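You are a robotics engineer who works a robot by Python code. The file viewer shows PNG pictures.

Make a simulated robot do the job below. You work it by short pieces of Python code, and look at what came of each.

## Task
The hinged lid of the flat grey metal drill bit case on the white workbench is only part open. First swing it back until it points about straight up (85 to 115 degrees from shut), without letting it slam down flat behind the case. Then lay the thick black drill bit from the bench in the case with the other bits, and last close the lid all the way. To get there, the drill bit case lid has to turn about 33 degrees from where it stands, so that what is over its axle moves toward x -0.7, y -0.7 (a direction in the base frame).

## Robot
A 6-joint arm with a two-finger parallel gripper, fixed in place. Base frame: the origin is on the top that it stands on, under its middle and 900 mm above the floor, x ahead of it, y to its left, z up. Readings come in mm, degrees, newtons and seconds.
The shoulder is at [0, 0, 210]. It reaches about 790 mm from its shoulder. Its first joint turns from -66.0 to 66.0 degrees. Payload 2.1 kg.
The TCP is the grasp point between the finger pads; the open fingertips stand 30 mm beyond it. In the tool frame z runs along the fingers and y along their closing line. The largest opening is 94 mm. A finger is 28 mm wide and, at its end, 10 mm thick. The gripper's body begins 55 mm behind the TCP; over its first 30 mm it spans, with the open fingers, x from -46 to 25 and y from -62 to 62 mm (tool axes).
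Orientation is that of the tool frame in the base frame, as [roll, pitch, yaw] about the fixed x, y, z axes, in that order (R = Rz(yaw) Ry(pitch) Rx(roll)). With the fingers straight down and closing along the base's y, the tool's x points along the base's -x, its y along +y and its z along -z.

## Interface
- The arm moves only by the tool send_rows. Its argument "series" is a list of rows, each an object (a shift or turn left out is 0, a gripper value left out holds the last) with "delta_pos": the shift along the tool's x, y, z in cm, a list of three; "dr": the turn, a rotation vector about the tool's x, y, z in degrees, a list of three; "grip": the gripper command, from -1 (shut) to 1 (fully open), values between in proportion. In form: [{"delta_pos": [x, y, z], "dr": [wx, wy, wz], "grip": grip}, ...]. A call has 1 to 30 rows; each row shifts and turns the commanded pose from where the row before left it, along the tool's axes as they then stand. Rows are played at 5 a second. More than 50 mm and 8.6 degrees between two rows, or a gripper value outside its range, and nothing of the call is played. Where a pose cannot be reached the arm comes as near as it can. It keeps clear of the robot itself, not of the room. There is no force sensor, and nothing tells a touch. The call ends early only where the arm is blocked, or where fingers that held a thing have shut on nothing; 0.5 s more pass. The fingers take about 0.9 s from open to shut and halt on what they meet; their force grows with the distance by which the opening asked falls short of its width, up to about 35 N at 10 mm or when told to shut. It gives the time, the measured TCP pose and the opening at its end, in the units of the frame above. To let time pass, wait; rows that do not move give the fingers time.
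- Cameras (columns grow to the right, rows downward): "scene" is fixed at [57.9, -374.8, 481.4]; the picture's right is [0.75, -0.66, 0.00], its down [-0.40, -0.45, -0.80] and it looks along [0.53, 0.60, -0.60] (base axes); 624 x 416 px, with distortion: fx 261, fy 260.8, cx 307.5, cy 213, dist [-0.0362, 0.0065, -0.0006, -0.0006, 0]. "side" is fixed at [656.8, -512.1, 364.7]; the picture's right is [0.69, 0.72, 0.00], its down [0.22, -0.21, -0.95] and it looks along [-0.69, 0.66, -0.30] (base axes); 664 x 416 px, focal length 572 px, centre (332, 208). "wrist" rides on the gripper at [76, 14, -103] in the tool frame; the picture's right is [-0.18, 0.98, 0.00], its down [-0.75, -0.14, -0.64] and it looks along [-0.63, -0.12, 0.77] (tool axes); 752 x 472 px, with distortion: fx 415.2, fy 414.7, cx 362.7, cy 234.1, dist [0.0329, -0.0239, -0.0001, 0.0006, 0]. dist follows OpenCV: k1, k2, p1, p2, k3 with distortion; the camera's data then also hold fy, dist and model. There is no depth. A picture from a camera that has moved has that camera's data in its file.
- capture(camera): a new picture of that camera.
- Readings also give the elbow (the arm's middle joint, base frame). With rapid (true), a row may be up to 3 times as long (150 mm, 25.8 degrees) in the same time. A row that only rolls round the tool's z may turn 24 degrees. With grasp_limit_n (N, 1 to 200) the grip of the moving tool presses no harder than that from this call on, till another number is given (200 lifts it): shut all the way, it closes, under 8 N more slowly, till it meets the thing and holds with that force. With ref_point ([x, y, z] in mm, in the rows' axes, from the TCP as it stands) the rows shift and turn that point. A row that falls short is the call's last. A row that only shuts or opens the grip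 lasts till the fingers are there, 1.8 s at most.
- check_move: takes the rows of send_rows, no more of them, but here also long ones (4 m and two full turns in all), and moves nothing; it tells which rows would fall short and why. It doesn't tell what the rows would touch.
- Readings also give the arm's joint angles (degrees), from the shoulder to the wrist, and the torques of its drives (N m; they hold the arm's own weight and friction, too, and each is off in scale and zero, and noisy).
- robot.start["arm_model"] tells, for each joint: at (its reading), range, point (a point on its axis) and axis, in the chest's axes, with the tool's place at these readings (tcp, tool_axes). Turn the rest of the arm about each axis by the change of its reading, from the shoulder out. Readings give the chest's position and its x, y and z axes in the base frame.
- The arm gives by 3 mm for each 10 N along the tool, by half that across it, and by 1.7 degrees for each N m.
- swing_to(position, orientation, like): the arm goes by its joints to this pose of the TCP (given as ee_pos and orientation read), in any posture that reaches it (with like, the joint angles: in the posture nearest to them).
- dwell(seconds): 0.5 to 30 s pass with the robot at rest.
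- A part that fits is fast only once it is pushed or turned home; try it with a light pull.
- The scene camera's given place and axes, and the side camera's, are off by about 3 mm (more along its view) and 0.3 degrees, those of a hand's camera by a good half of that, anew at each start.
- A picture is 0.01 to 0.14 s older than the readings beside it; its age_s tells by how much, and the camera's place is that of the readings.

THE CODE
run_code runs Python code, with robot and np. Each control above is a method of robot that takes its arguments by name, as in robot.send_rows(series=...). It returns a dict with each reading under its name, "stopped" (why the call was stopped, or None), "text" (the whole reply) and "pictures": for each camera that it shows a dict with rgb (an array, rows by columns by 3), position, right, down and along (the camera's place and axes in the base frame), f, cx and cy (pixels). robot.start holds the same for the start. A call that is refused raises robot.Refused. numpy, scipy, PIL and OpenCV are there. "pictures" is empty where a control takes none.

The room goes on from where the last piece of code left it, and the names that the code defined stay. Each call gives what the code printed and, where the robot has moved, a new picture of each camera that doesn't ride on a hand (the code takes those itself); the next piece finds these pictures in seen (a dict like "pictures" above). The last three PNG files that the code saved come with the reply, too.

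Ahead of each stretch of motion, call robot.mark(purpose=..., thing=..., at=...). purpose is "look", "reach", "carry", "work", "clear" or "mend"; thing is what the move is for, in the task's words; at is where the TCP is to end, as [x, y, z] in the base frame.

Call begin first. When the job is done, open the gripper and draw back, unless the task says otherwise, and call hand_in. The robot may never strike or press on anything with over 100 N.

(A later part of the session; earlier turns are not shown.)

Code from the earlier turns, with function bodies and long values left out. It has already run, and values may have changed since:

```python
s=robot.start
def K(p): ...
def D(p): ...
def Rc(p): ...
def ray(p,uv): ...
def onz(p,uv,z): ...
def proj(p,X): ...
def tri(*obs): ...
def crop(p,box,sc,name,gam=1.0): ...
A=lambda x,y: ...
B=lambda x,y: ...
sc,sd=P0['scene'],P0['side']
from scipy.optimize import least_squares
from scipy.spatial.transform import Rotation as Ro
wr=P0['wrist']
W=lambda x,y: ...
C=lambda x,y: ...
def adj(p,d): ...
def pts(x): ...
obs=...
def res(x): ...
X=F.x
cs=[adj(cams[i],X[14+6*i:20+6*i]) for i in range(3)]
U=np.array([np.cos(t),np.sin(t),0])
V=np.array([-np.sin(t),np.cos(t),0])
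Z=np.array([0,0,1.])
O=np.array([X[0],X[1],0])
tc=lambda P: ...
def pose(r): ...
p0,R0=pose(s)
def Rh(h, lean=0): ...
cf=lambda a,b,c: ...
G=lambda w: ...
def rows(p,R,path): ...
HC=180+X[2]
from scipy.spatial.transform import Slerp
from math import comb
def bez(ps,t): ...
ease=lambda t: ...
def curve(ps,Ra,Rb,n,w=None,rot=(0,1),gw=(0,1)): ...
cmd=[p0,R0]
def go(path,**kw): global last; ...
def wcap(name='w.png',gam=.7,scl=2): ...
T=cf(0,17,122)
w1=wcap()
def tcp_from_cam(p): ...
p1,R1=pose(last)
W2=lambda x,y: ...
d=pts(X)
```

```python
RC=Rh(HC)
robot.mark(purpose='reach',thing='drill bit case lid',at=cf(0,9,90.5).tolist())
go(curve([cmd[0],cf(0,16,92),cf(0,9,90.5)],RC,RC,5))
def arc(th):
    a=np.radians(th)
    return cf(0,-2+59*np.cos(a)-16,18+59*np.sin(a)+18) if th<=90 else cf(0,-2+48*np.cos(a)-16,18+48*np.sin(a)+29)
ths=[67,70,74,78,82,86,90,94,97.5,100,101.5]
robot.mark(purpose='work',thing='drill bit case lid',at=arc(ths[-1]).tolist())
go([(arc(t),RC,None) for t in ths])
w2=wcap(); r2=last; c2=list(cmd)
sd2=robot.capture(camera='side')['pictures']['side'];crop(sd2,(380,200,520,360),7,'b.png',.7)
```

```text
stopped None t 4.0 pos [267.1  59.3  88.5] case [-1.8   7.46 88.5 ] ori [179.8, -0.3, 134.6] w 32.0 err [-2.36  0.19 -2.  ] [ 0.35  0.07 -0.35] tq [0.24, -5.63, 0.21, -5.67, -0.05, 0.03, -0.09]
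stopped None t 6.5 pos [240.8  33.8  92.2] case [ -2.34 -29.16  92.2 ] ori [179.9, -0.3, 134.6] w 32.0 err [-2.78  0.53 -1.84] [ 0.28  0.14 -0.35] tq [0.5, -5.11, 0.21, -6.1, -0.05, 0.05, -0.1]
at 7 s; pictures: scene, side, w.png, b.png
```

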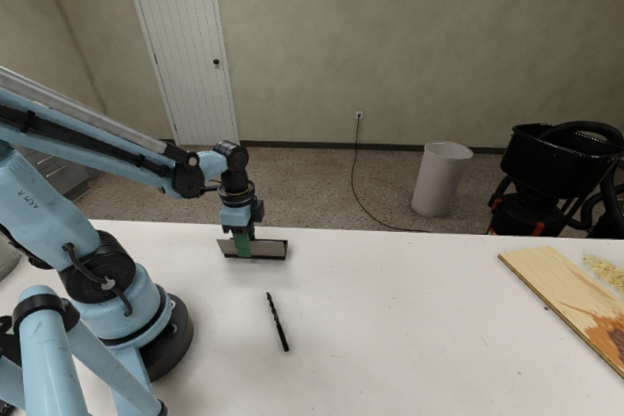

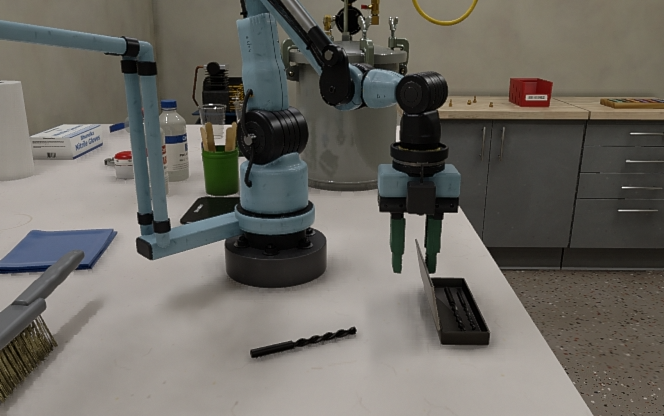

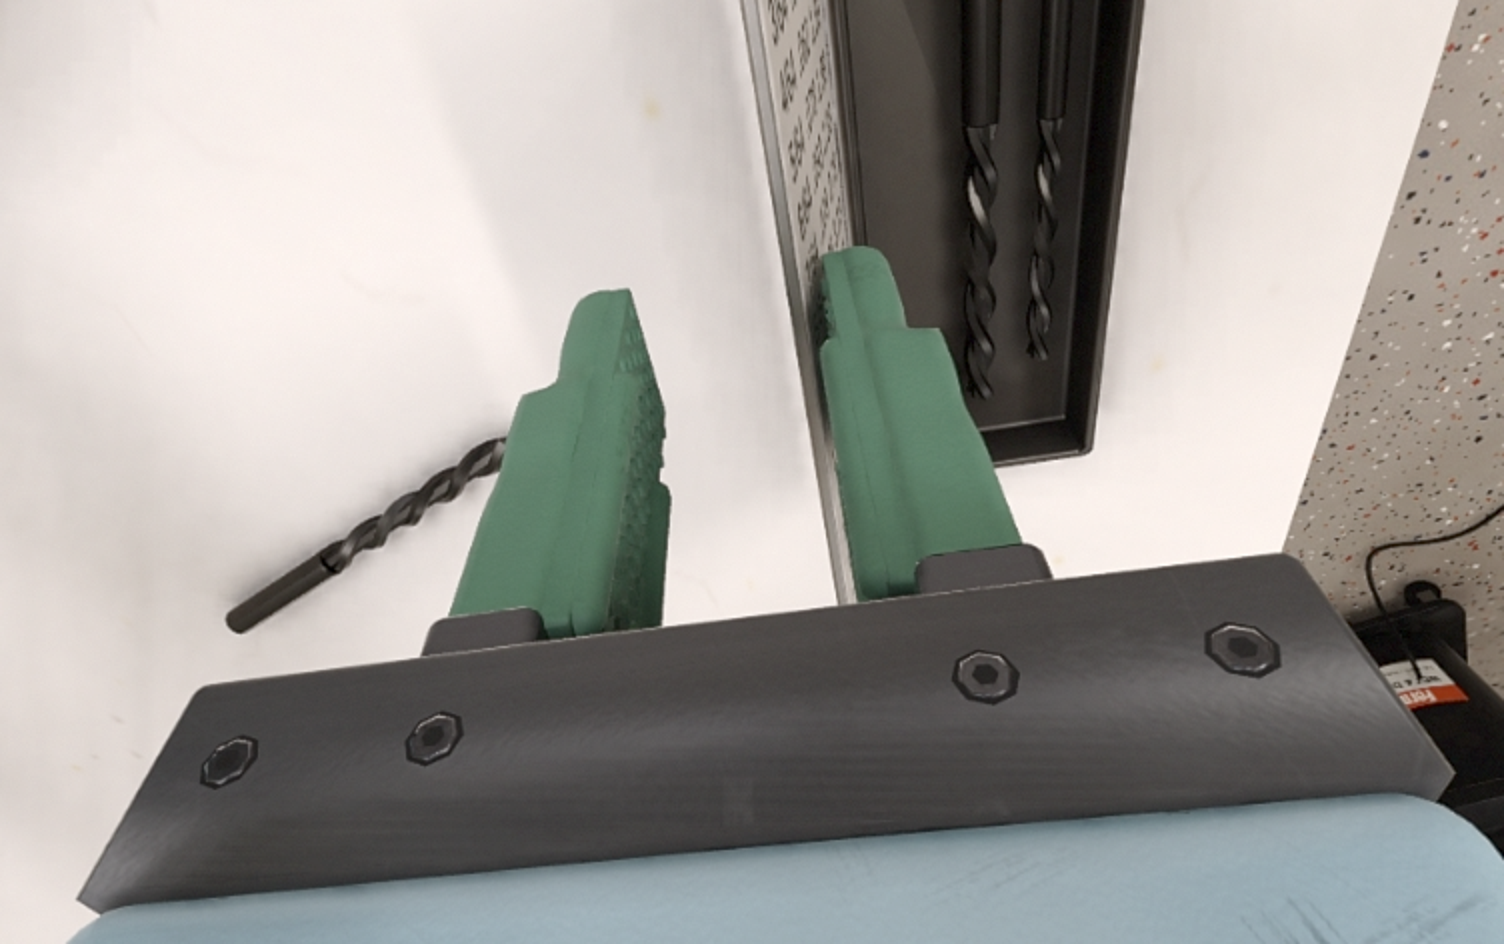

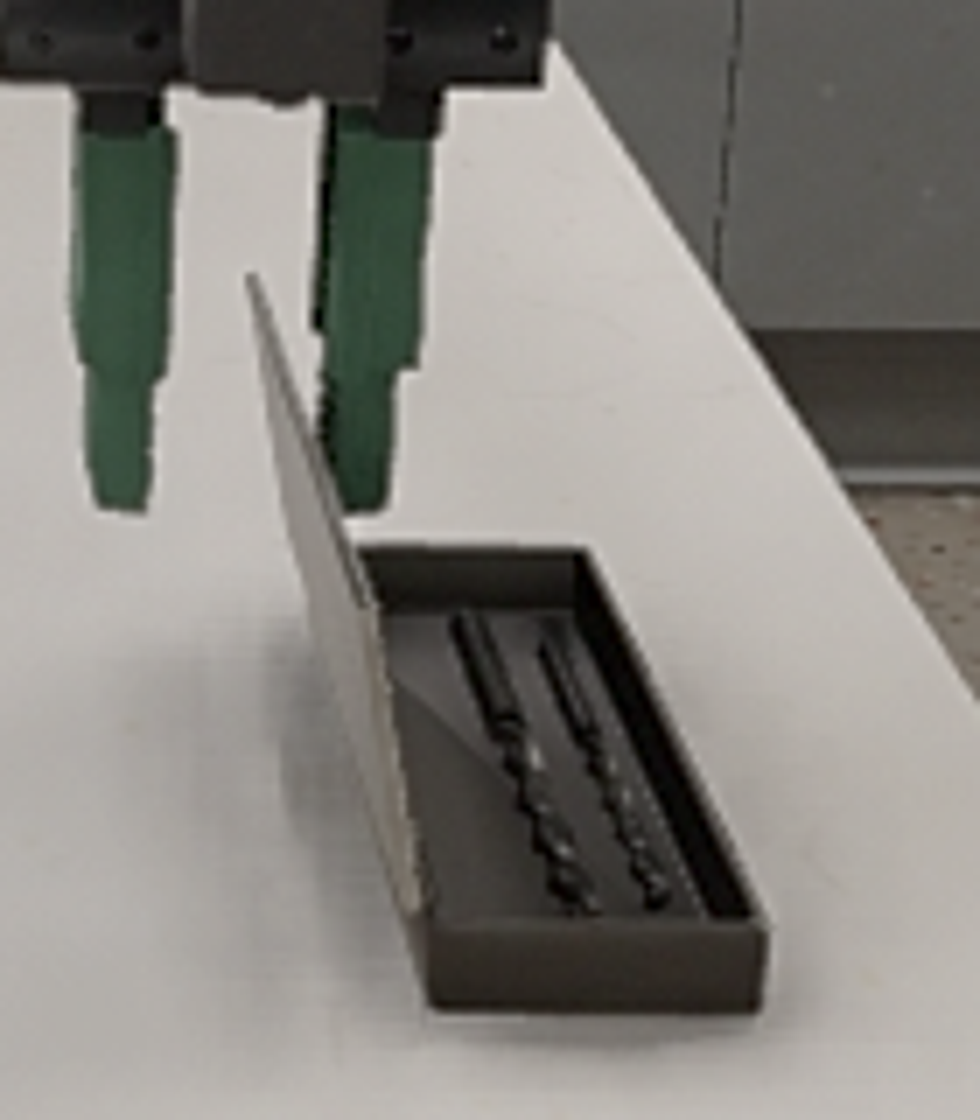

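```python
B2=lambda x,y:(380+(x+.5)/7-.5,200+(y+.5)/7-.5)
B1=lambda x,y:(400+(x+.5)/7-.5,180+(y+.5)/7-.5)
def onu(p,uv,u):
    o,d=ray(p,uv);return o+d*(u-(o-O)@U)/(d@U)
a=tc(onu(cs[1],B2(362,605),76.7));b=tc(onu(cs[1],B2(404,912),76.7));c=tc(onu(cs[1],B2(245,272),-76.7))
print(a,b,c,np.degrees(np.arctan2(a[2]-b[2],a[1]-b[1])))
p2,R2=pose(r2);print(R2.T@(w2['position']-p2),R2.T@(w2['position']-c2[0]))
# joint fit; wrist offsets in the camera's own frame
def adjw(p,d):
    M=Rc(p).T; return adj(p,np.r_[M@d[:3],M@d[3:]])
obs2=obs+[(3,'ltn',W2(793,568)),(3,'lhn',W2(712,452)),(3,'b0',W2(157,573)),(3,'b1',W2(408,403)),(4,'tfn',W2(1092,453)),(4,'b0',W2(232,623)),
(3,'s8',W2(773.5,122.5)),(4,'s8',W2(981,125)),(2,'s8',W(473,505)),(3,'s6',W2(834.5,118.5)),(4,'s6',W2(1051,119)),(2,'s6',W(557,552)),(3,'sb',W2(241,515)),(4,'sb',W2(329,561)),(1,'sb',C(422,236)),
(1,'F1a',B1(263,509)),(1,'F1b',B1(452,508)),(1,'F2a',B2(146,513)),(3,'G1a',W2(629,289)),(3,'G1b',W2(822,253))]
MT=Rc(w1)@R1
def toolpose(p,off): R=Rc(p).T@MT; return p['position']-R@off,R
def pts2(x):
    d=pts(x);d['s8']=x[32:35];d['s6']=x[35:38];d['sb']=np.r_[x[38:40],5]
    off=x[40:43];hw=x[43]
    q1,Q1=toolpose(w1,off);q2,Q2=toolpose(w2,off)
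    d['F1a']=q1+Q1@[-14,-hw,30];d['F1b']=q1+Q1@[-14,hw,30];d['F2a']=q2+Q2@[-14,-hw,30]
    d['G1a']=q1+Q1@[14,-hw,30];d['G1b']=q1+Q1@[14,hw,30]
    return d
def cams2(x): return [adj(sc,x[14:20]),adj(sd,x[20:26])]+[adjw(q,x[26:32]) for q in(wr,w1,w2)]
def res2(x):
    d=pts2(x);c=cams2(x)
    r=[(proj(c[i],d[n])[0]-uv)/(0.5 if i<2 else 1.) for i,n,uv in obs2]
    pr=np.r_[[3,3,3,.3,.3,.3]*2,[1.7,1.7,1.7,.18,.18,.18]]
    return np.r_[np.concatenate(r),x[14:32]/pr,(x[40:43]-[77,14.2,-103])/1.]
F2=least_squares(res2,np.r_[X,277,81,9,290,90,8,201,-134,77,14.2,-103,17]);X2=F2.x
print(X2[:14]);print(X2[14:32].reshape(3,6));print(X2[32:])
for o,r in zip(obs2,F2.fun[:2*len(obs2)].reshape(-1,2)):print(o[:2],r)
print(np.sqrt(np.diag(np.linalg.inv(F2.jac.T@F2.jac))))
print(toolpose(w1,X2[40:43])[0],p1,toolpose(w2,X2[40:43])[0],p2)
```

```text
[ 76.7  -16.24  76.59] [76.7  -6.09 19.55] [-76.7  -17.26  76.9 ] 100.09148742950404
[  76.52   14.71 -103.08] [  78.83   13.1  -101.23]
[ 264.46   51.23  -45.1   152.94   56.25   17.66   -3.85   20.79   67.46
   57.29  182.19 -181.91  229.94  -55.13]
[[ 2.32  0.84 -1.8  -0.18 -0.09 -0.2 ]
 [ 1.4  -0.23 -1.13 -0.23 -0.13 -0.25]
 [-1.43 -0.57  0.83  0.07  0.11  0.06]]
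[ 275.85   80.97    6.97  288.23   90.09    5.28  200.14 -134.41   77.95
   13.23 -101.73   16.81]
(0, 'ltf') [0.4  0.18]
(1, 'ltf') [-0.11  0.56]
(0, 'ltn') [-0.33 -0.14]
(1, 'ltn') [-1.41 -1.21]
(0, 'lhf') [-0.32  0.35]
(1, 'lhf') [0.3  0.05]
(0, 'lhn') [-0.2   0.52]
(1, 'lhn') [-0.32 -0.74]
(0, 'bhn') [0.77 0.63]
(1, 'bhn') [0.71 0.51]
(0, 'tfn') [-0.12 -0.28]
(1, 'tfn') [0.54 1.02]
(1, 'bfn') [-0.18  0.81]
(0, 'bhf') [-0.15 -0.09]
(1, 'tff') [-0.67 -0.93]
(2, 'lhf') [0.2  0.28]
(2, 'ltf') [ 0.21 -0.25]
(2, 'ltn') [0.37 0.04]
(2, 'lhn') [-0.07 -1.3 ]
(2, 'bhf') [-0.57 -0.23]
(2, 'bff') [0.3 1. ]
(2, 'tff') [-0.14 -0.32]
(0, 'b0') [-0.75 -0.51]
(1, 'b0') [-1.08  0.3 ]
(0, 'b1') [ 1.01 -0.42]
(1, 'b1') [ 2.13 -0.28]
(3, 'ltn') [ 0.97 -0.43]
(3, 'lhn') [0.65 0.16]
(3, 'b0') [0.6  1.15]
(3, 'b1') [-2.53  0.77]
(4, 'tfn') [-0.2   0.37]
(4, 'b0') [ 0.43 -1.7 ]
(3, 's8') [-0.62  0.23]
(4, 's8') [0.54 0.24]
(2, 's8') [ 0.52 -0.71]
(3, 's6') [-0.57 -0.25]
(4, 's6') [0.21 0.33]
(2, 's6') [0.56 0.15]
(3, 'sb') [-0.16  1.46]
(4, 'sb') [ 0.04 -0.83]
(1, 'sb') [ 0.16 -0.53]
(1, 'F1a') [0.   0.12]
(1, 'F1b') [-0.02  0.82]
(1, 'F2a') [ 0.09 -0.42]
(3, 'G1a') [-0.36 -0.8 ]
(3, 'G1b') [-0.08  0.41]
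[0.69 0.76 0.17 0.59 0.53 0.54 0.51 0.49 0.42 0.52 0.86 0.96 0.81 0.85
 2.05 2.   2.3  0.19 0.21 0.17 2.12 2.1  1.99 0.14 0.15 0.15 0.77 0.76
 0.78 0.13 0.12 0.12 1.04 0.75 2.06 1.11 0.73 2.   0.84 0.94 0.63 0.65
 0.45 0.22]
[274.74  65.5  121.46] [273.5  65.2 119.4] [242.79  34.02  93.37] [240.8  33.8  92.2]
at 7 s; pictures: none, as the robot has not moved
```

```python
cs=cams2(X2); t=np.radians(X2[2]);U=np.array([np.cos(t),np.sin(t),0]);V=np.array([-np.sin(t),np.cos(t),0]);O=np.array([X2[0],X2[1],0])
OFF=X2[40:43]; WA=lambda p:adjw(p,X2[26:32])
b0=np.array([182.2,-181.9,5]);b1=np.array([230.5,-55,5]);bd=(b1-b0)/np.linalg.norm(b1-b0);HB=np.degrees(np.arctan2(bd[1],bd[0]));RB=Rh(HB)
g=b0+62*bd+[.6,-.7,0];g[2]=32
pre=g+[0,0,26]
path=curve([cmd[0],cmd[0]+[0,0,65]+4*V,g+[0,0,130],pre],RC,RB,14,rot=(.2,1))
for q,Q,_ in path:print(tc(q),np.degrees(np.arctan2(Q[1,0],Q[0,0])))
robot.mark(purpose='reach',thing='thick black drill bit',at=g.tolist())
go(path)
w3=wcap(); r3=last;c3=list(cmd)
sd3=robot.capture(camera='side')['pictures']['side'];crop(sd3,(235,260,375,375),8,'b.png',.7)
print(toolpose(w3,OFF)[0],cmd[0])
```

```text
[ -1.96 -27.39  96.94] 134.95161580486234
[ -1.08 -28.35 105.4 ] 134.95161580486234
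[  2.49 -33.63 117.57] 134.89986653452272
[  9.99 -45.54 129.21] 133.10568112882547
[ 20.69 -63.   137.07] 128.8845667537142
[ 33.26 -83.79 140.  ] 122.5664683174997
[  46.46 -105.79  137.56] 114.6452422343854
[  59.01 -126.81  129.53] 105.74005396198426
[  69.52 -144.47  116.29] 96.54698071283325
[  76.8  -156.73   99.63] 87.78460233119579
[  80.67 -163.26   82.96] 80.13783324364137
[  82.16 -165.77   69.46] 74.2043858789881
[  82.49 -166.34   60.91] 70.44805026345287
[  82.52 -166.38   58.  ] 69.16244170809195
Traceback (most recent call last):
  File "code10", line 10, in <module>
    go(path)
    ~~^^^^^^
  File "code6", line 19, in go
    last=robot.send_rows(series=rs,**kw)
Refused: row 8 steps farther than a row can; nothing moved
at 7 s; pictures: scene, side
```

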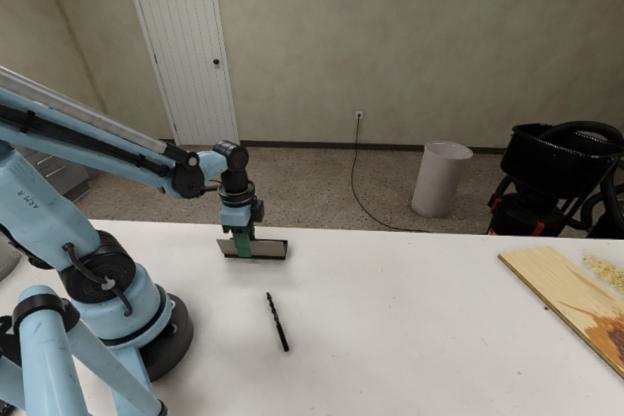

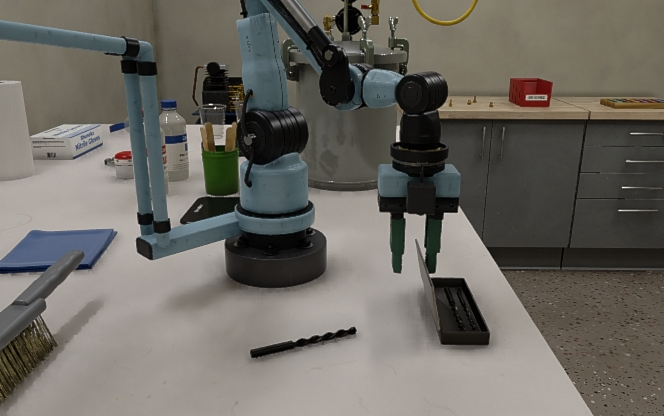

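```python
path=curve([cmd[0],cmd[0]+[0,0,35]+4*V,cmd[0]+[0,0,60],g+[0,0,120],pre],RC,RB,16,rot=(.18,1))
for q,Q,_ in path[:6]:print(tc(q))
robot.mark(purpose='reach',thing='thick black drill bit',at=g.tolist())
go(path)
w3=wcap(); r3=last;c3=list(cmd)
sd3=robot.capture(camera='side')['pictures']['side'];crop(sd3,(235,260,375,375),8,'b.png',.7)
print(toolpose(w3,OFF)[0],cmd[0])
```

```text
[ -2.02 -27.23  96.25]
[ -1.93 -26.77 102.81]
[ -1.01 -27.65 113.38]
[  3.01 -34.04 125.39]
[ 10.88 -47.2  133.61]
[ 20.93 -64.06 137.2 ]
stopped None t 10.0 pos [ 201.4 -123.7   57.6] case [  79.4  -168.15   57.6 ] ori [-179.6, -0.1, 68.6] w 32.0 err [-3.45  0.96 -0.4 ] [ 0.24  0.34 -0.56] tq [-0.41, -4.84, 0.4, -4.54, -0.09, -0.02, -0.03]
[ 202.63 -125.61   57.21] [ 204.85 -124.66   58.  ]
at 10 s; pictures: scene, side, w.png, b.png
```

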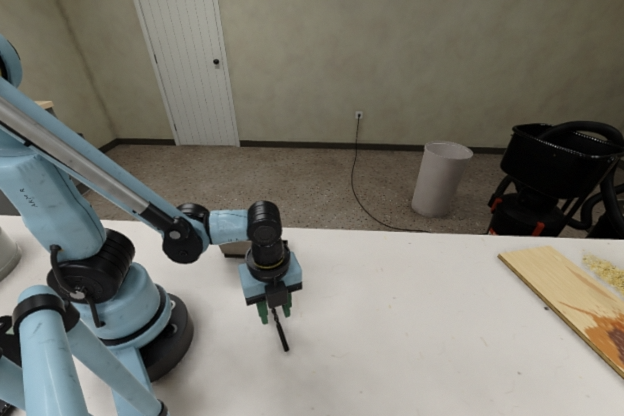

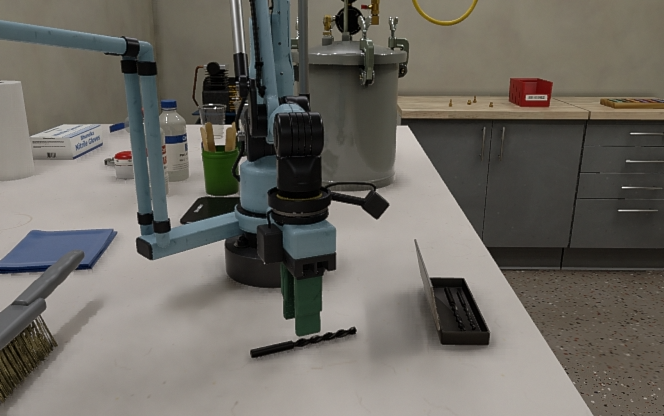

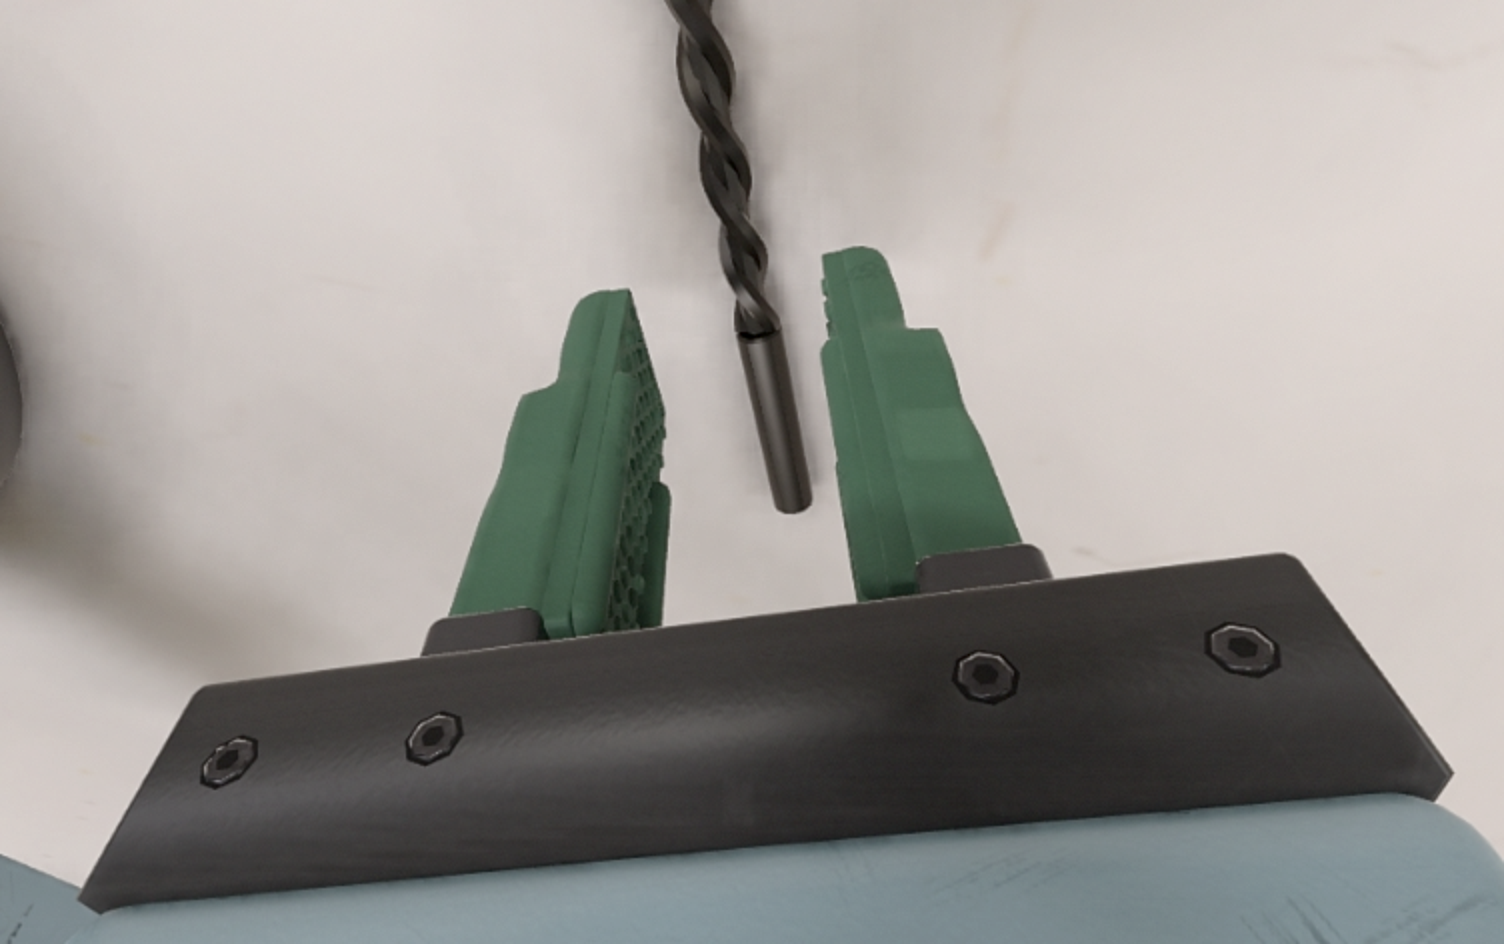

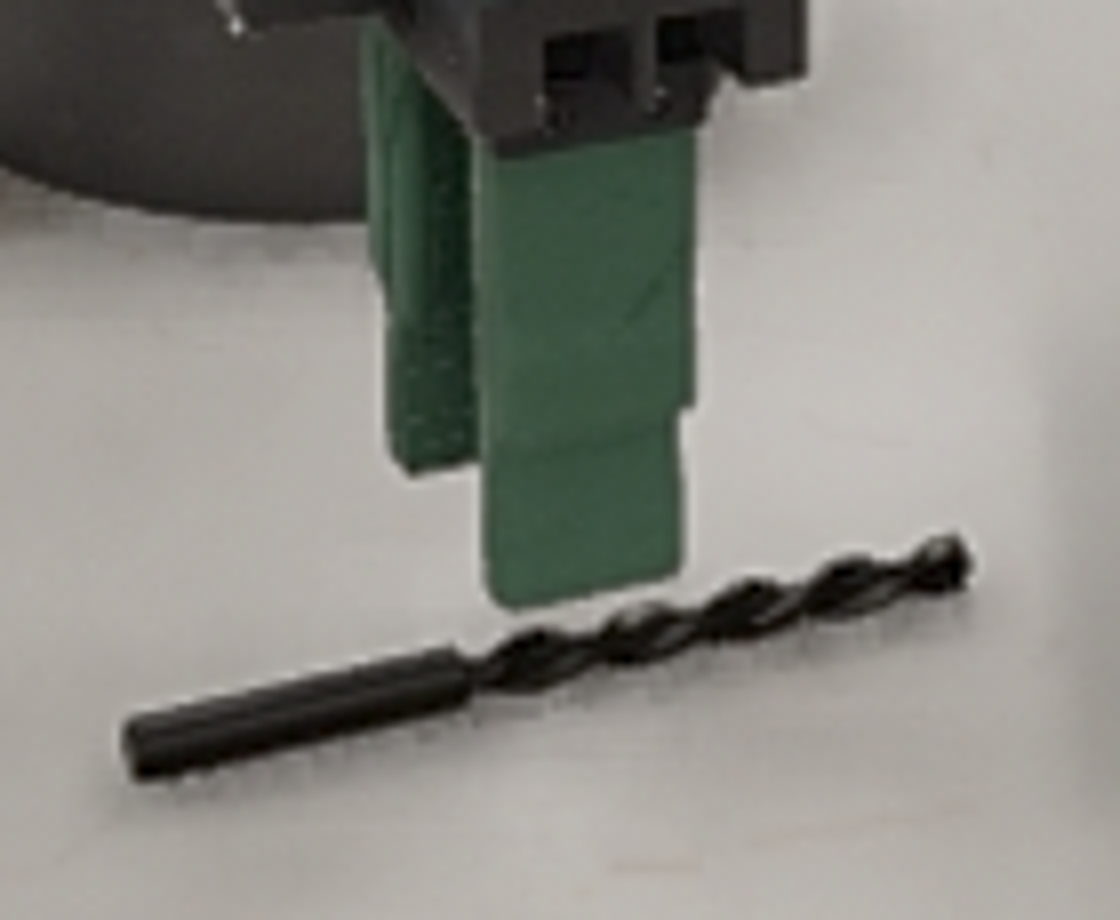

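```python
q3,Q3=toolpose(w3,OFF);c=WA(w3)
for uv in[(793,502),(757.5,333),(736,336),(779,330),(744,255),(724,165),(706,65),(688,0)]:
    P=onz(c,W2(*uv),5);print(uv,P,Q3.T@(P-q3))
for sx,yy in[(-14,-16.8),(-14,24),(14,24)]: print((proj(cs[1],q3+Q3@[sx,yy,30])[0]-[235,260]+.5)*8-.5)
print(tri((c,W2(757.5,333)),(cs[1],C(422,236)),(cs[3],W2(241,515)),(cs[4],W2(329,561))))
print(tri((c,W2(793,502)),(cs[1],C(92,308)),(cs[0],A(608,987)),(cs[3],W2(157,573)),(cs[4],W2(232,623))))
```

```text
(793, 502) [ 183.25 -183.55    5.  ] [-61.2    3.42  51.99]
(757.5, 333) [ 200.14 -137.5     5.  ] [-12.15   2.39  52.16]
(736, 336) [ 195.9  -135.73    5.  ] [-12.05  -2.2   52.19]
(779, 330) [ 204.34 -139.26    5.  ] [-12.26   6.95  52.12]
(744, 255) [ 206.79 -120.92    5.  ] [ 5.71  2.56 52.21]
(724, 165) [ 212.76 -103.88    5.  ] [23.75  1.92 52.28]
(706, 65) [219.08 -87.96   5.  ] [40.88  2.01 52.33]
(688, 0) [221.85 -78.26   5.  ] [50.92  1.06 52.37]
[389.56 489.85]
[479.76 623.5 ]
[664.71 583.31]
(array([ 200.23, -135.55,    4.72]), [array([-2.2, -3.9]), array([-0.6,  0.3]), array([-0.3,  2.2]), array([-0.2, -0.1])])
(array([ 182.53, -182.38,    5.23]), [array([-2.4, -0.6]), array([-0.7,  0.3]), array([-0.1, -0.2]), array([0.8, 1.9]), array([ 0.6, -0.9])])
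at 10 s; pictures: none, as the robot has not moved
```

```python
RB2=Rh(HB+.8);g2=cmd[0]+2.4*RB[:,1];g2[2]=31.6
robot.mark(purpose='reach',thing='thick black drill bit',at=g2.tolist())
go(curve([cmd[0],g2+[0,0,10],g2],RB,RB2,5)+[(g2,RB2,-1.)],grasp_limit_n=22)
w4=wcap(); r4=last;c4=list(cmd)
sd4=robot.capture(camera='side')['pictures']['side'];crop(sd4,(235,260,375,375),8,'b.png',.7)
print(toolpose(w4,OFF)[0],cmd[0])
```

```text
stopped None t 12.9 pos [ 205.5 -123.9   31.6] case [  82.44 -165.39   31.6 ] ori [-179.7, -0.1, 69.9] w 8.6 err [-1.6   1.61  0.  ] [ 0.2   0.25 -0.06] tq [0.24, -5.69, 0.2, -3.78, -0.05, 0.04, -0.06]
[ 204.71 -125.82   31.59] [ 207.1  -125.51   31.6 ]
at 13 s; pictures: scene, side, w.png, b.png
```

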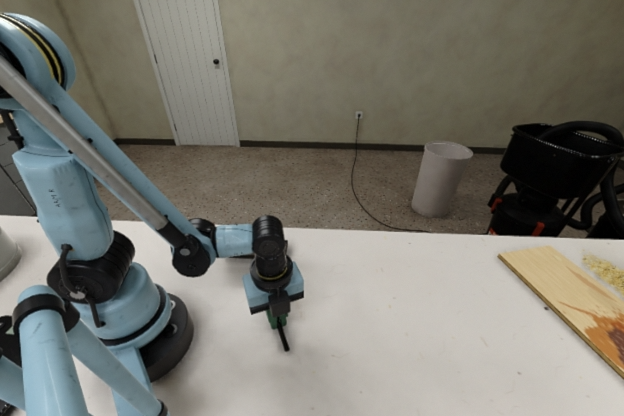

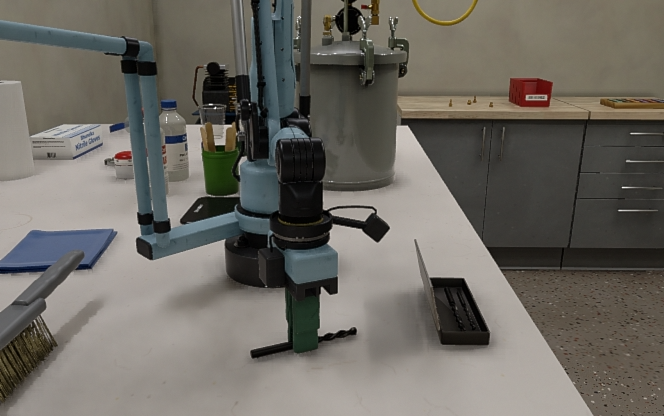

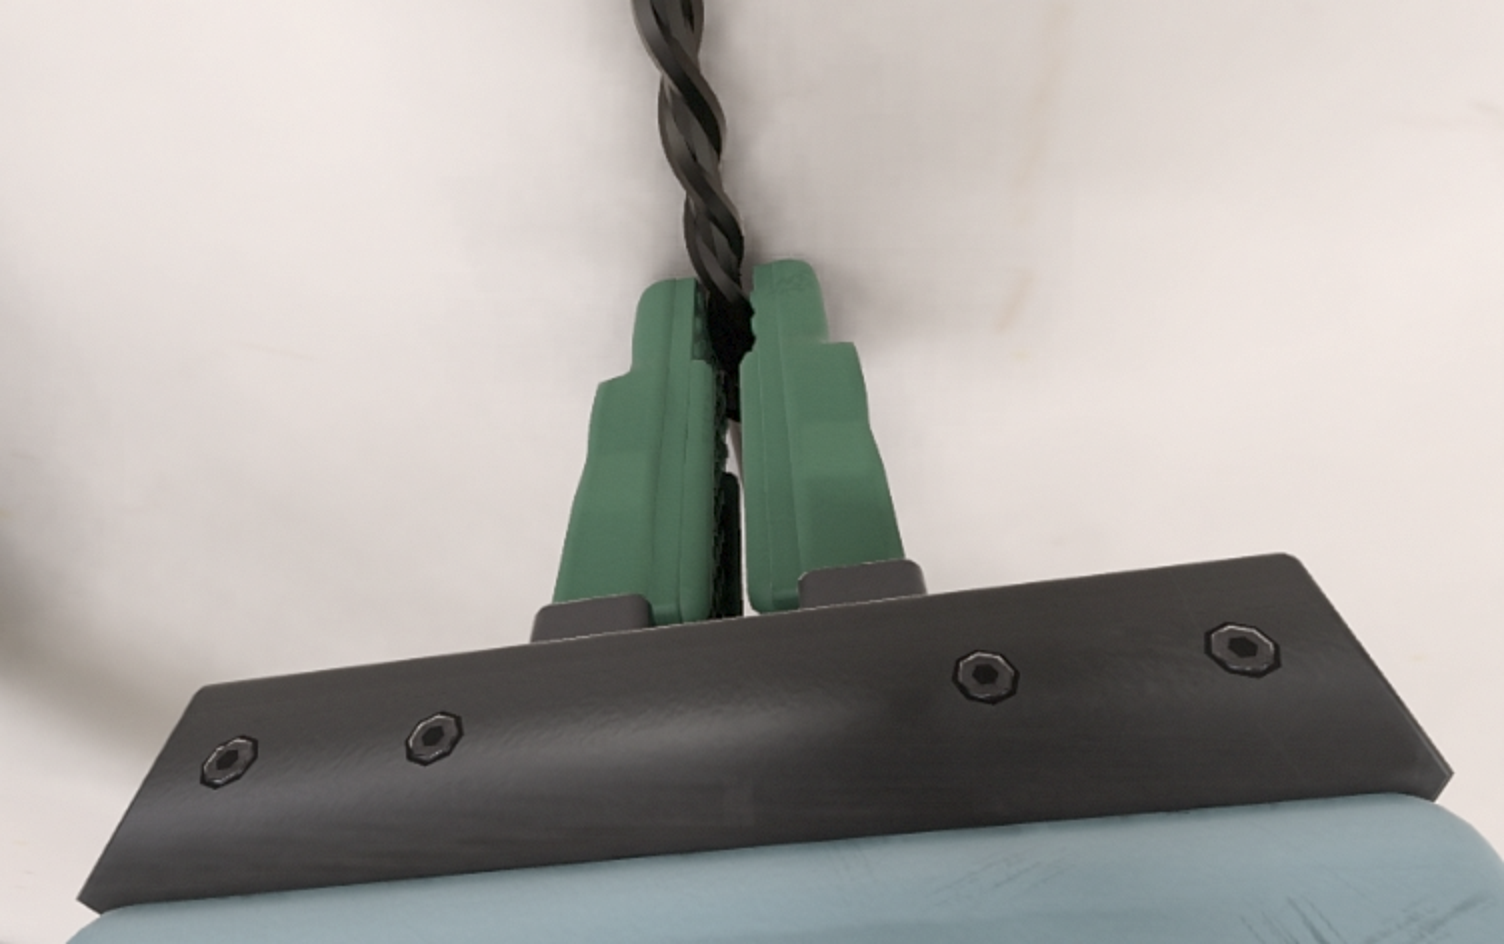

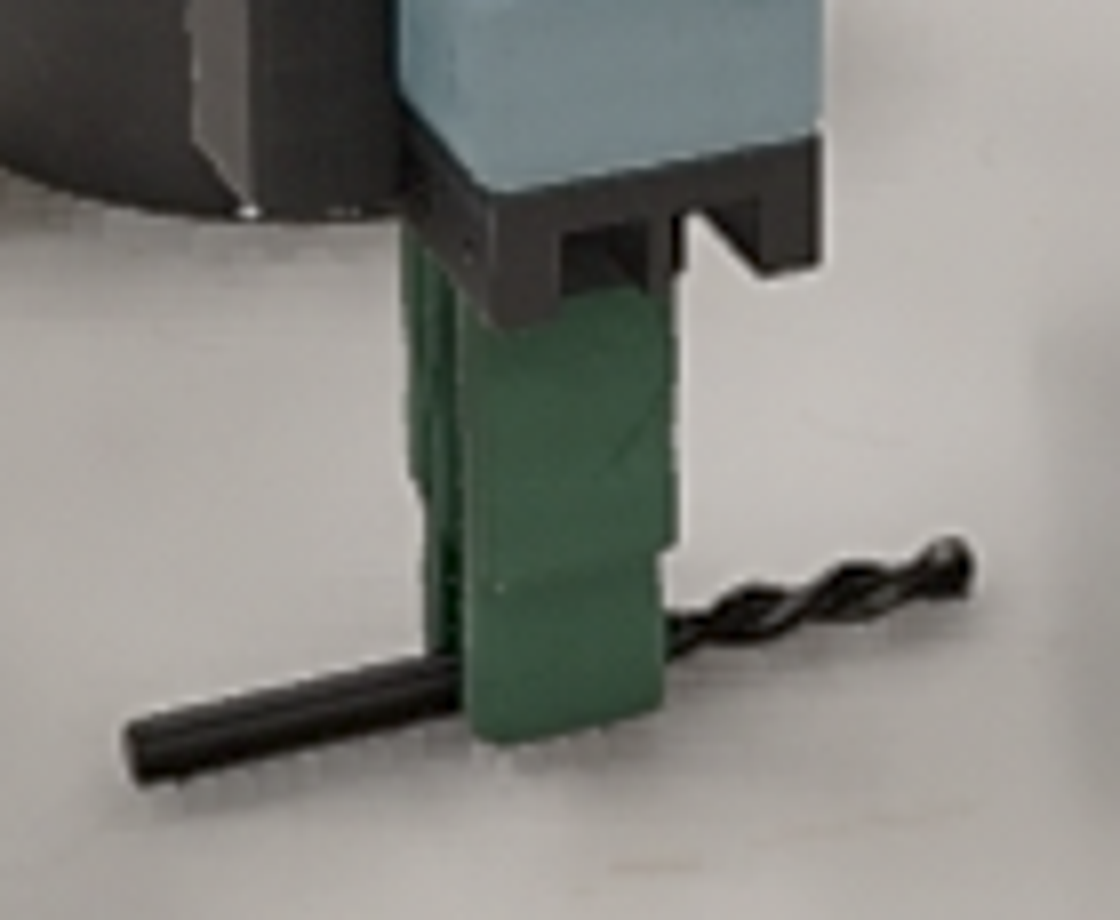

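```python
RC2=Rh(180+X2[2]+.3)
E=np.array([-1.3,.7,-.8])  # actual minus commanded
T=cf(4.5,20.5,62)-E
path=curve([cmd[0],cmd[0]+[0,0,110],cf(15,-60,190),cf(4.5,30,170),cf(4.5,23,120),T],RB2,RC2,20,rot=(.08,.75))
for q,Q,_ in path:
    bp=np.array([tc(q+Q@[x,0,27]) for x in np.linspace(-63,72,28)])
    lp=np.array([[-4+r*np.cos(np.radians(100)),19+r*np.sin(np.radians(100))] for r in np.linspace(0,59,20)])
    print(tc(q),np.min(np.linalg.norm(bp[:,None,1:]-lp[None],axis=2)).round(1))
```

```text
[  84.69 -165.37   33.69] 96.8
[  84.54 -165.15   39.91] 95.6
[  83.91 -164.16   50.04] 93.7
[  82.27 -161.55   63.61] 90.7
[  79.09 -156.29   79.78] 85.9
[  73.96 -147.46   97.26] 79.1
[  66.87 -134.57  114.55] 72.8
[  58.14 -117.71  130.19] 67.8
[ 48.35 -97.45 143.  ] 63.8
[ 38.17 -74.67 152.03] 60.1
[ 28.26 -50.44 156.37] 56.0
[ 19.32 -26.22 154.95] 50.9
[ 12.18  -4.38 146.46] 42.8
[  7.72  11.32 130.92] 36.6
[  5.88  18.97 112.35] 33.9
[ 5.46 21.33 95.23] 33.1
[ 5.54 21.55 81.3 ] 30.9
[ 5.72 21.25 71.11] 28.9
[ 5.86 21.   64.89] 27.6
[ 5.91 20.93 62.8 ] 27.1
at 13 s; pictures: none, as the robot has not moved
```

```python
robot.mark(purpose='carry',thing='thick black drill bit',at=cf(4.5,19.5,42).tolist())
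go(path)
w5=wcap(gam=.55); r5=last;c5=list(cmd)
sd5=robot.capture(camera='side')['pictures']['side'];crop(sd5,(400,225,520,360),8,'b.png',.6)
sc5=robot.capture(camera='scene')['pictures']['scene'];crop(sc5,(200,200,320,280),8,'a.png',.6)
print(tc(toolpose(w5,OFF)[0]),tc(cmd[0]))
```

```text
stopped None t 17.3 pos [282.   64.1  60.1] case [ 3.27 21.51 60.1 ] ori [179.9, -0.1, 134.8] w 8.6 err [-1.46  2.28 -2.7 ] [ 0.14 -0.   -0.4 ] tq [0.02, -6.5, 0.22, -5.09, -0.03, 0.02, -0.06]
[ 5.35 21.38 61.24] [ 5.91 20.93 62.8 ]
at 17 s; pictures: scene, side, w.png, b.png, a.png
```

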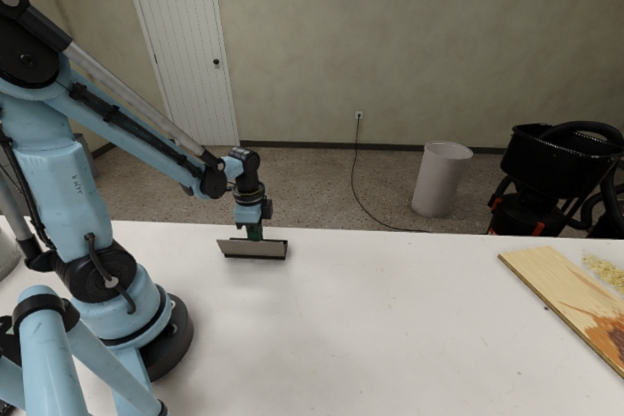

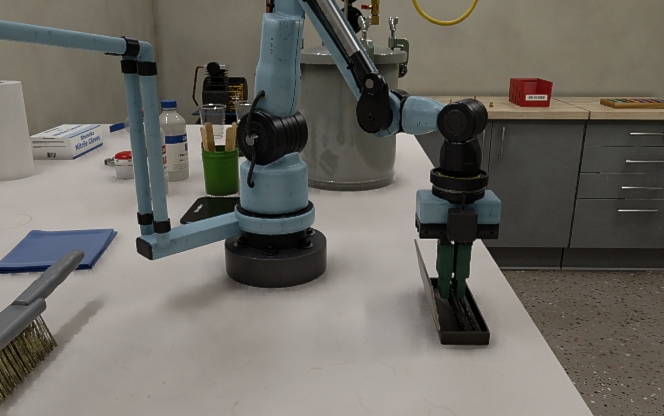

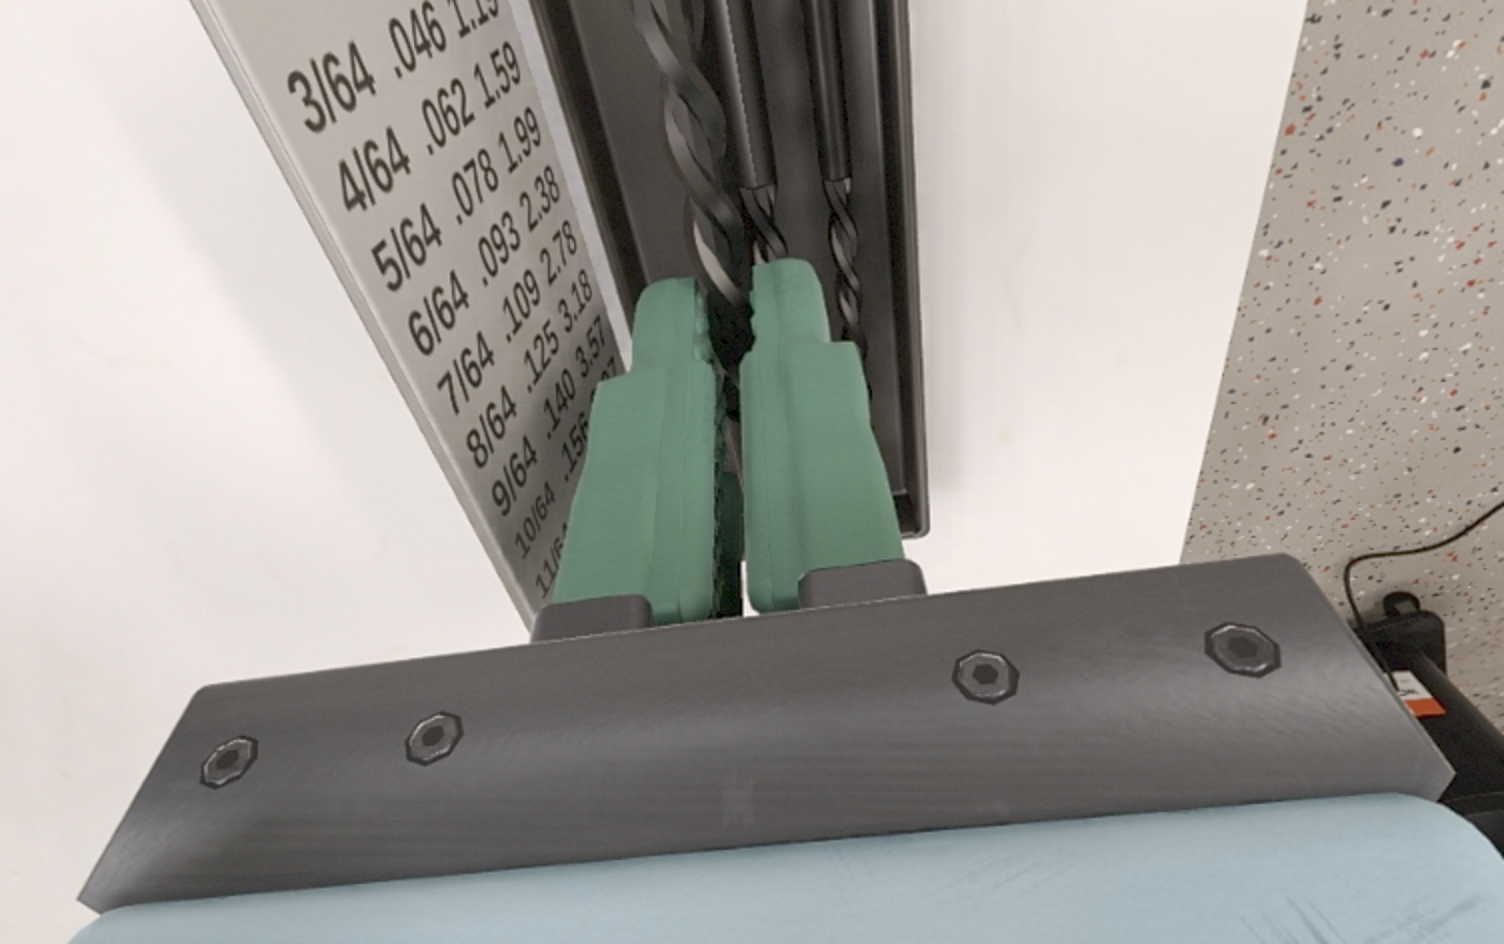

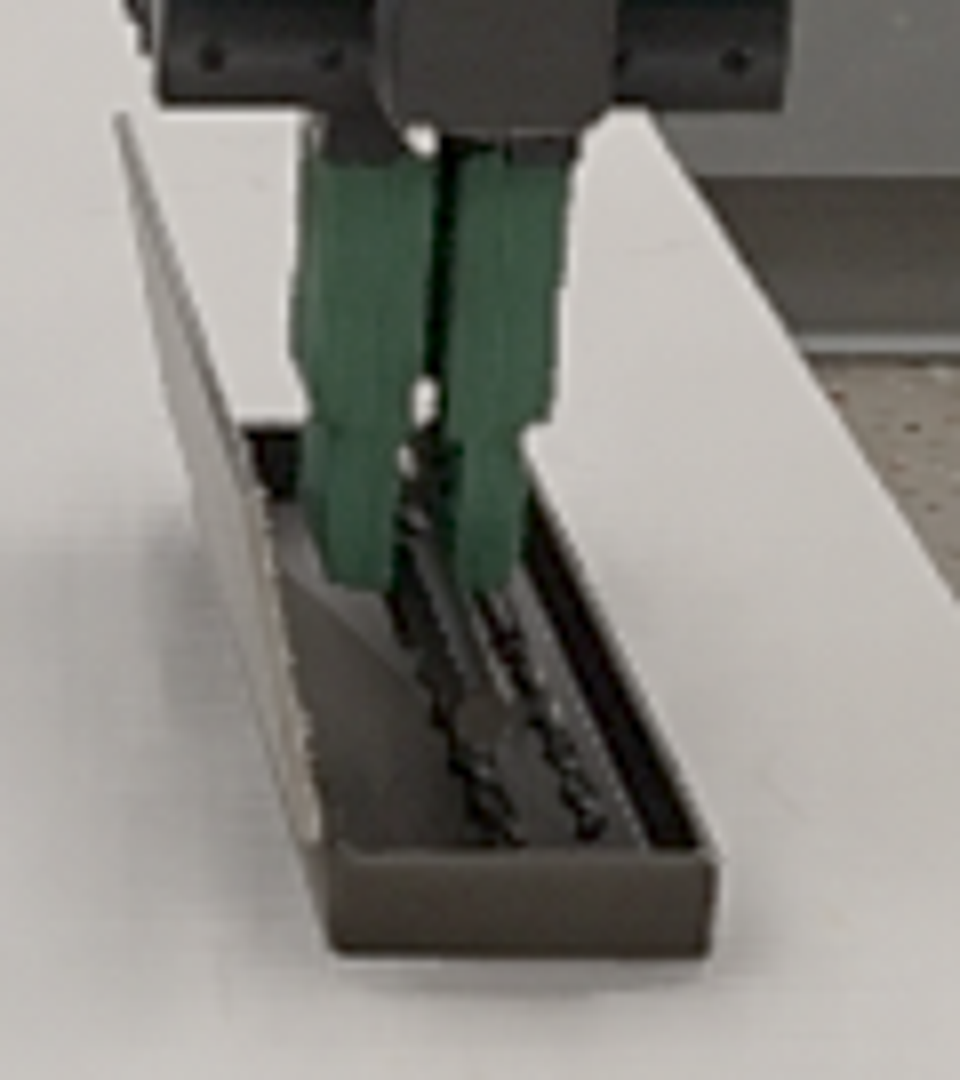

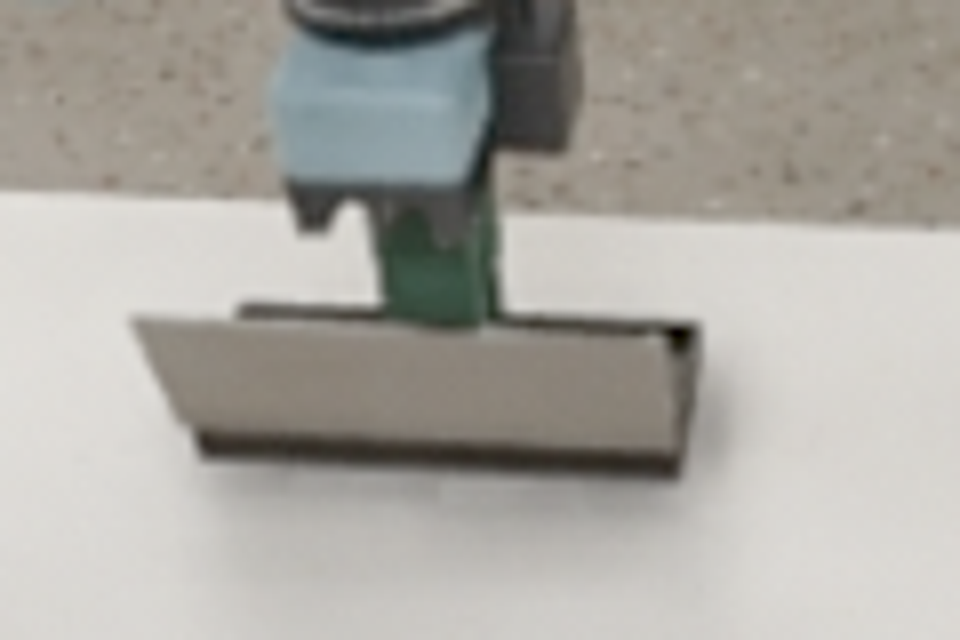

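```python
q5,Q5=toolpose(w5,OFF);c=WA(w5)
for n,uv,z in[('hinge wall out',(529,0),17.7),('hinge wall out',(629,335),17.7),('hinge wall floor',(577,0),2),('hinge wall floor',(648,280),2),('front out',(908,0),17.7),('front corner',(931,536),17.7),('floor corner',(906,491),2),('front floor',(876,0),2),('s8',(756.5,187),6),('s8l',(738,188),6),('s8r',(775,185),6),('s8',(731,0),6),('s6',(836.5,179),5)]:
    P=onz(c,W2(*uv),z);print(n,tc(P),Q5.T@(P-q5))
print('shank end side',tc(onu(cs[1],B(478,716),68)))
print('fingertip',tc(onu(cs[1],B(388,591),19)),tc(onu(cs[1],B(328,584),19)),tc(onu(cs[1],B(510,591),19)))
print('floor far wall',tc(onu(cs[1],B2(420,610),-74.7)),'top',tc(onu(cs[1],B2(420,545),-76.5)))
a=tri((c,W2(756.5,187)),(cs[3],W2(773.5,122.5)),(cs[4],W2(981,125)),(cs[1],B2(507,727)));print(tc(a[0]),a[1])
crop(w5,(250,0,480,170),5,'w.png',.55)
```

```text
hinge wall out [-51.59  -0.76  17.7 ] [ 56.9  -22.2   43.56]
hinge wall out [ 8.1  -0.93 17.7 ] [ -2.78 -22.32  43.54]
hinge wall floor [-47.81   3.53   2.  ] [ 53.12 -17.92  59.26]
hinge wall floor [4.76 2.71 2.  ] [  0.56 -18.69  59.24]
front out [-40.88  56.18  17.7 ] [46.25 34.74 43.56]
front corner [76.11 56.61 17.7 ] [-70.74  35.28  43.53]
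floor corner [74.76 53.33  2.  ] [-69.4   31.99  59.23]
front floor [-38.43  53.35   2.  ] [43.79 31.91 59.26]
s8 [-12.13  28.45   6.  ] [17.47  7.04 55.25]
s8l [-12.59  24.96   6.  ] [17.93  3.55 55.25]
s8r [-11.85  31.96   6.  ] [17.19 10.55 55.25]
s8 [-43.76  29.29   6.  ] [49.1   7.85 55.26]
s6 [-10.41  43.61   5.  ] [15.77 22.2  56.25]
shank end side [68.   20.74 36.03]
fingertip [19.   16.27 31.71] [19.    6.71 32.87] [19.   35.55 31.87]
floor far wall [-74.7   22.19   3.06] top [-76.5   21.71  16.86]
[-13.31  28.77   8.06] [array([ 0.5, -1.1]), array([-1.2,  0.4]), array([0.5, 0.5]), array([0.1, 0. ])]
at 17 s; pictures: w.png
```

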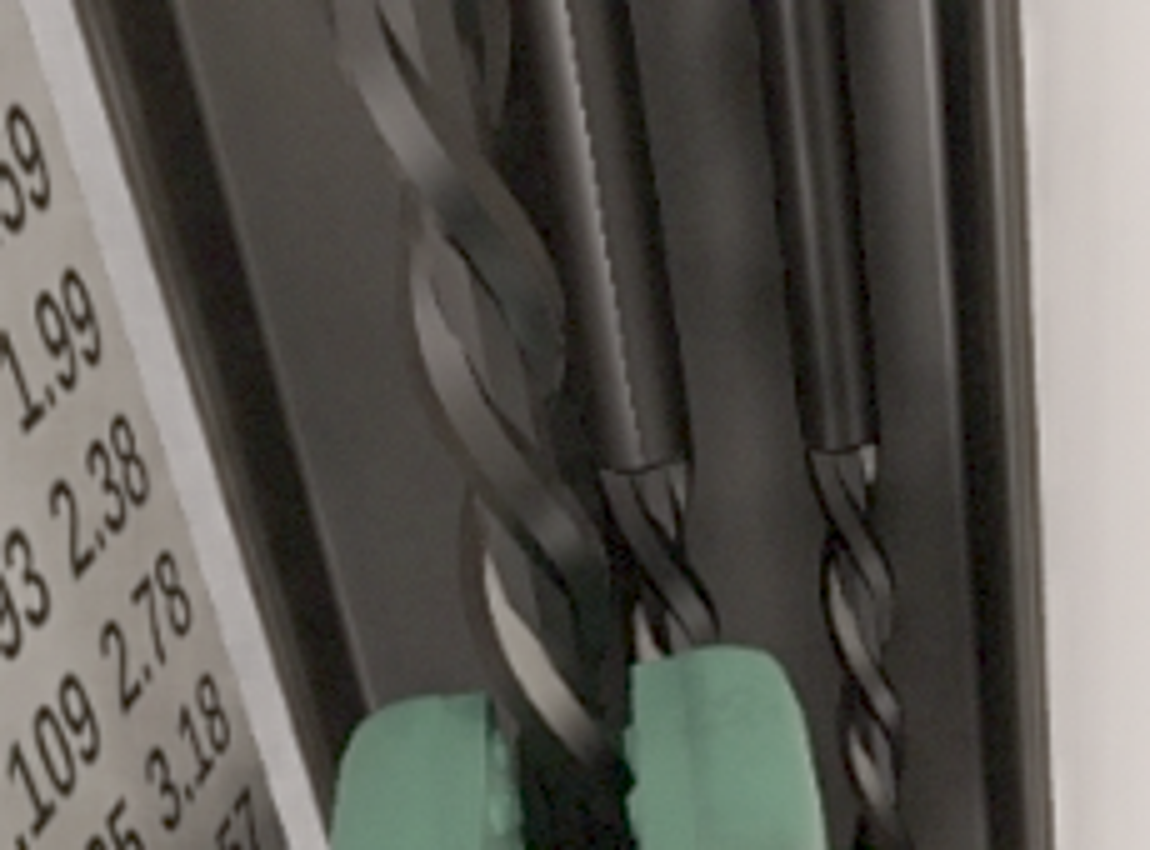

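```python
T2=cmd[0]-0.7*U-1.7*V;T2[2]=42.8
robot.mark(purpose='carry',thing='thick black drill bit',at=(T2+E).tolist())
go(curve([cmd[0],T2+[0,0,10],T2],RC2,RC2,6))
w6=wcap(gam=.55); r6=last;c6=list(cmd)
sd6=robot.capture(camera='side')['pictures']['side'];crop(sd6,(400,225,520,360),8,'b.png',.6)
print(tc(toolpose(w6,OFF)[0]),tc(cmd[0]))
```

```text
stopped None t 18.7 pos [279.8  62.6  41.1] case [ 2.78 18.89 41.1 ] ori [179.9, -0.1, 134.8] w 8.6 err [-1.96  1.49 -1.7 ] [ 0.14 -0.   -0.4 ] tq [0.57, -7.41, 0.19, -4.62, -0.09, -0.01, -0.1]
[ 5.27 18.8  43.17] [ 5.21 19.23 42.8 ]
at 19 s; pictures: scene, side, w.png, b.png
```

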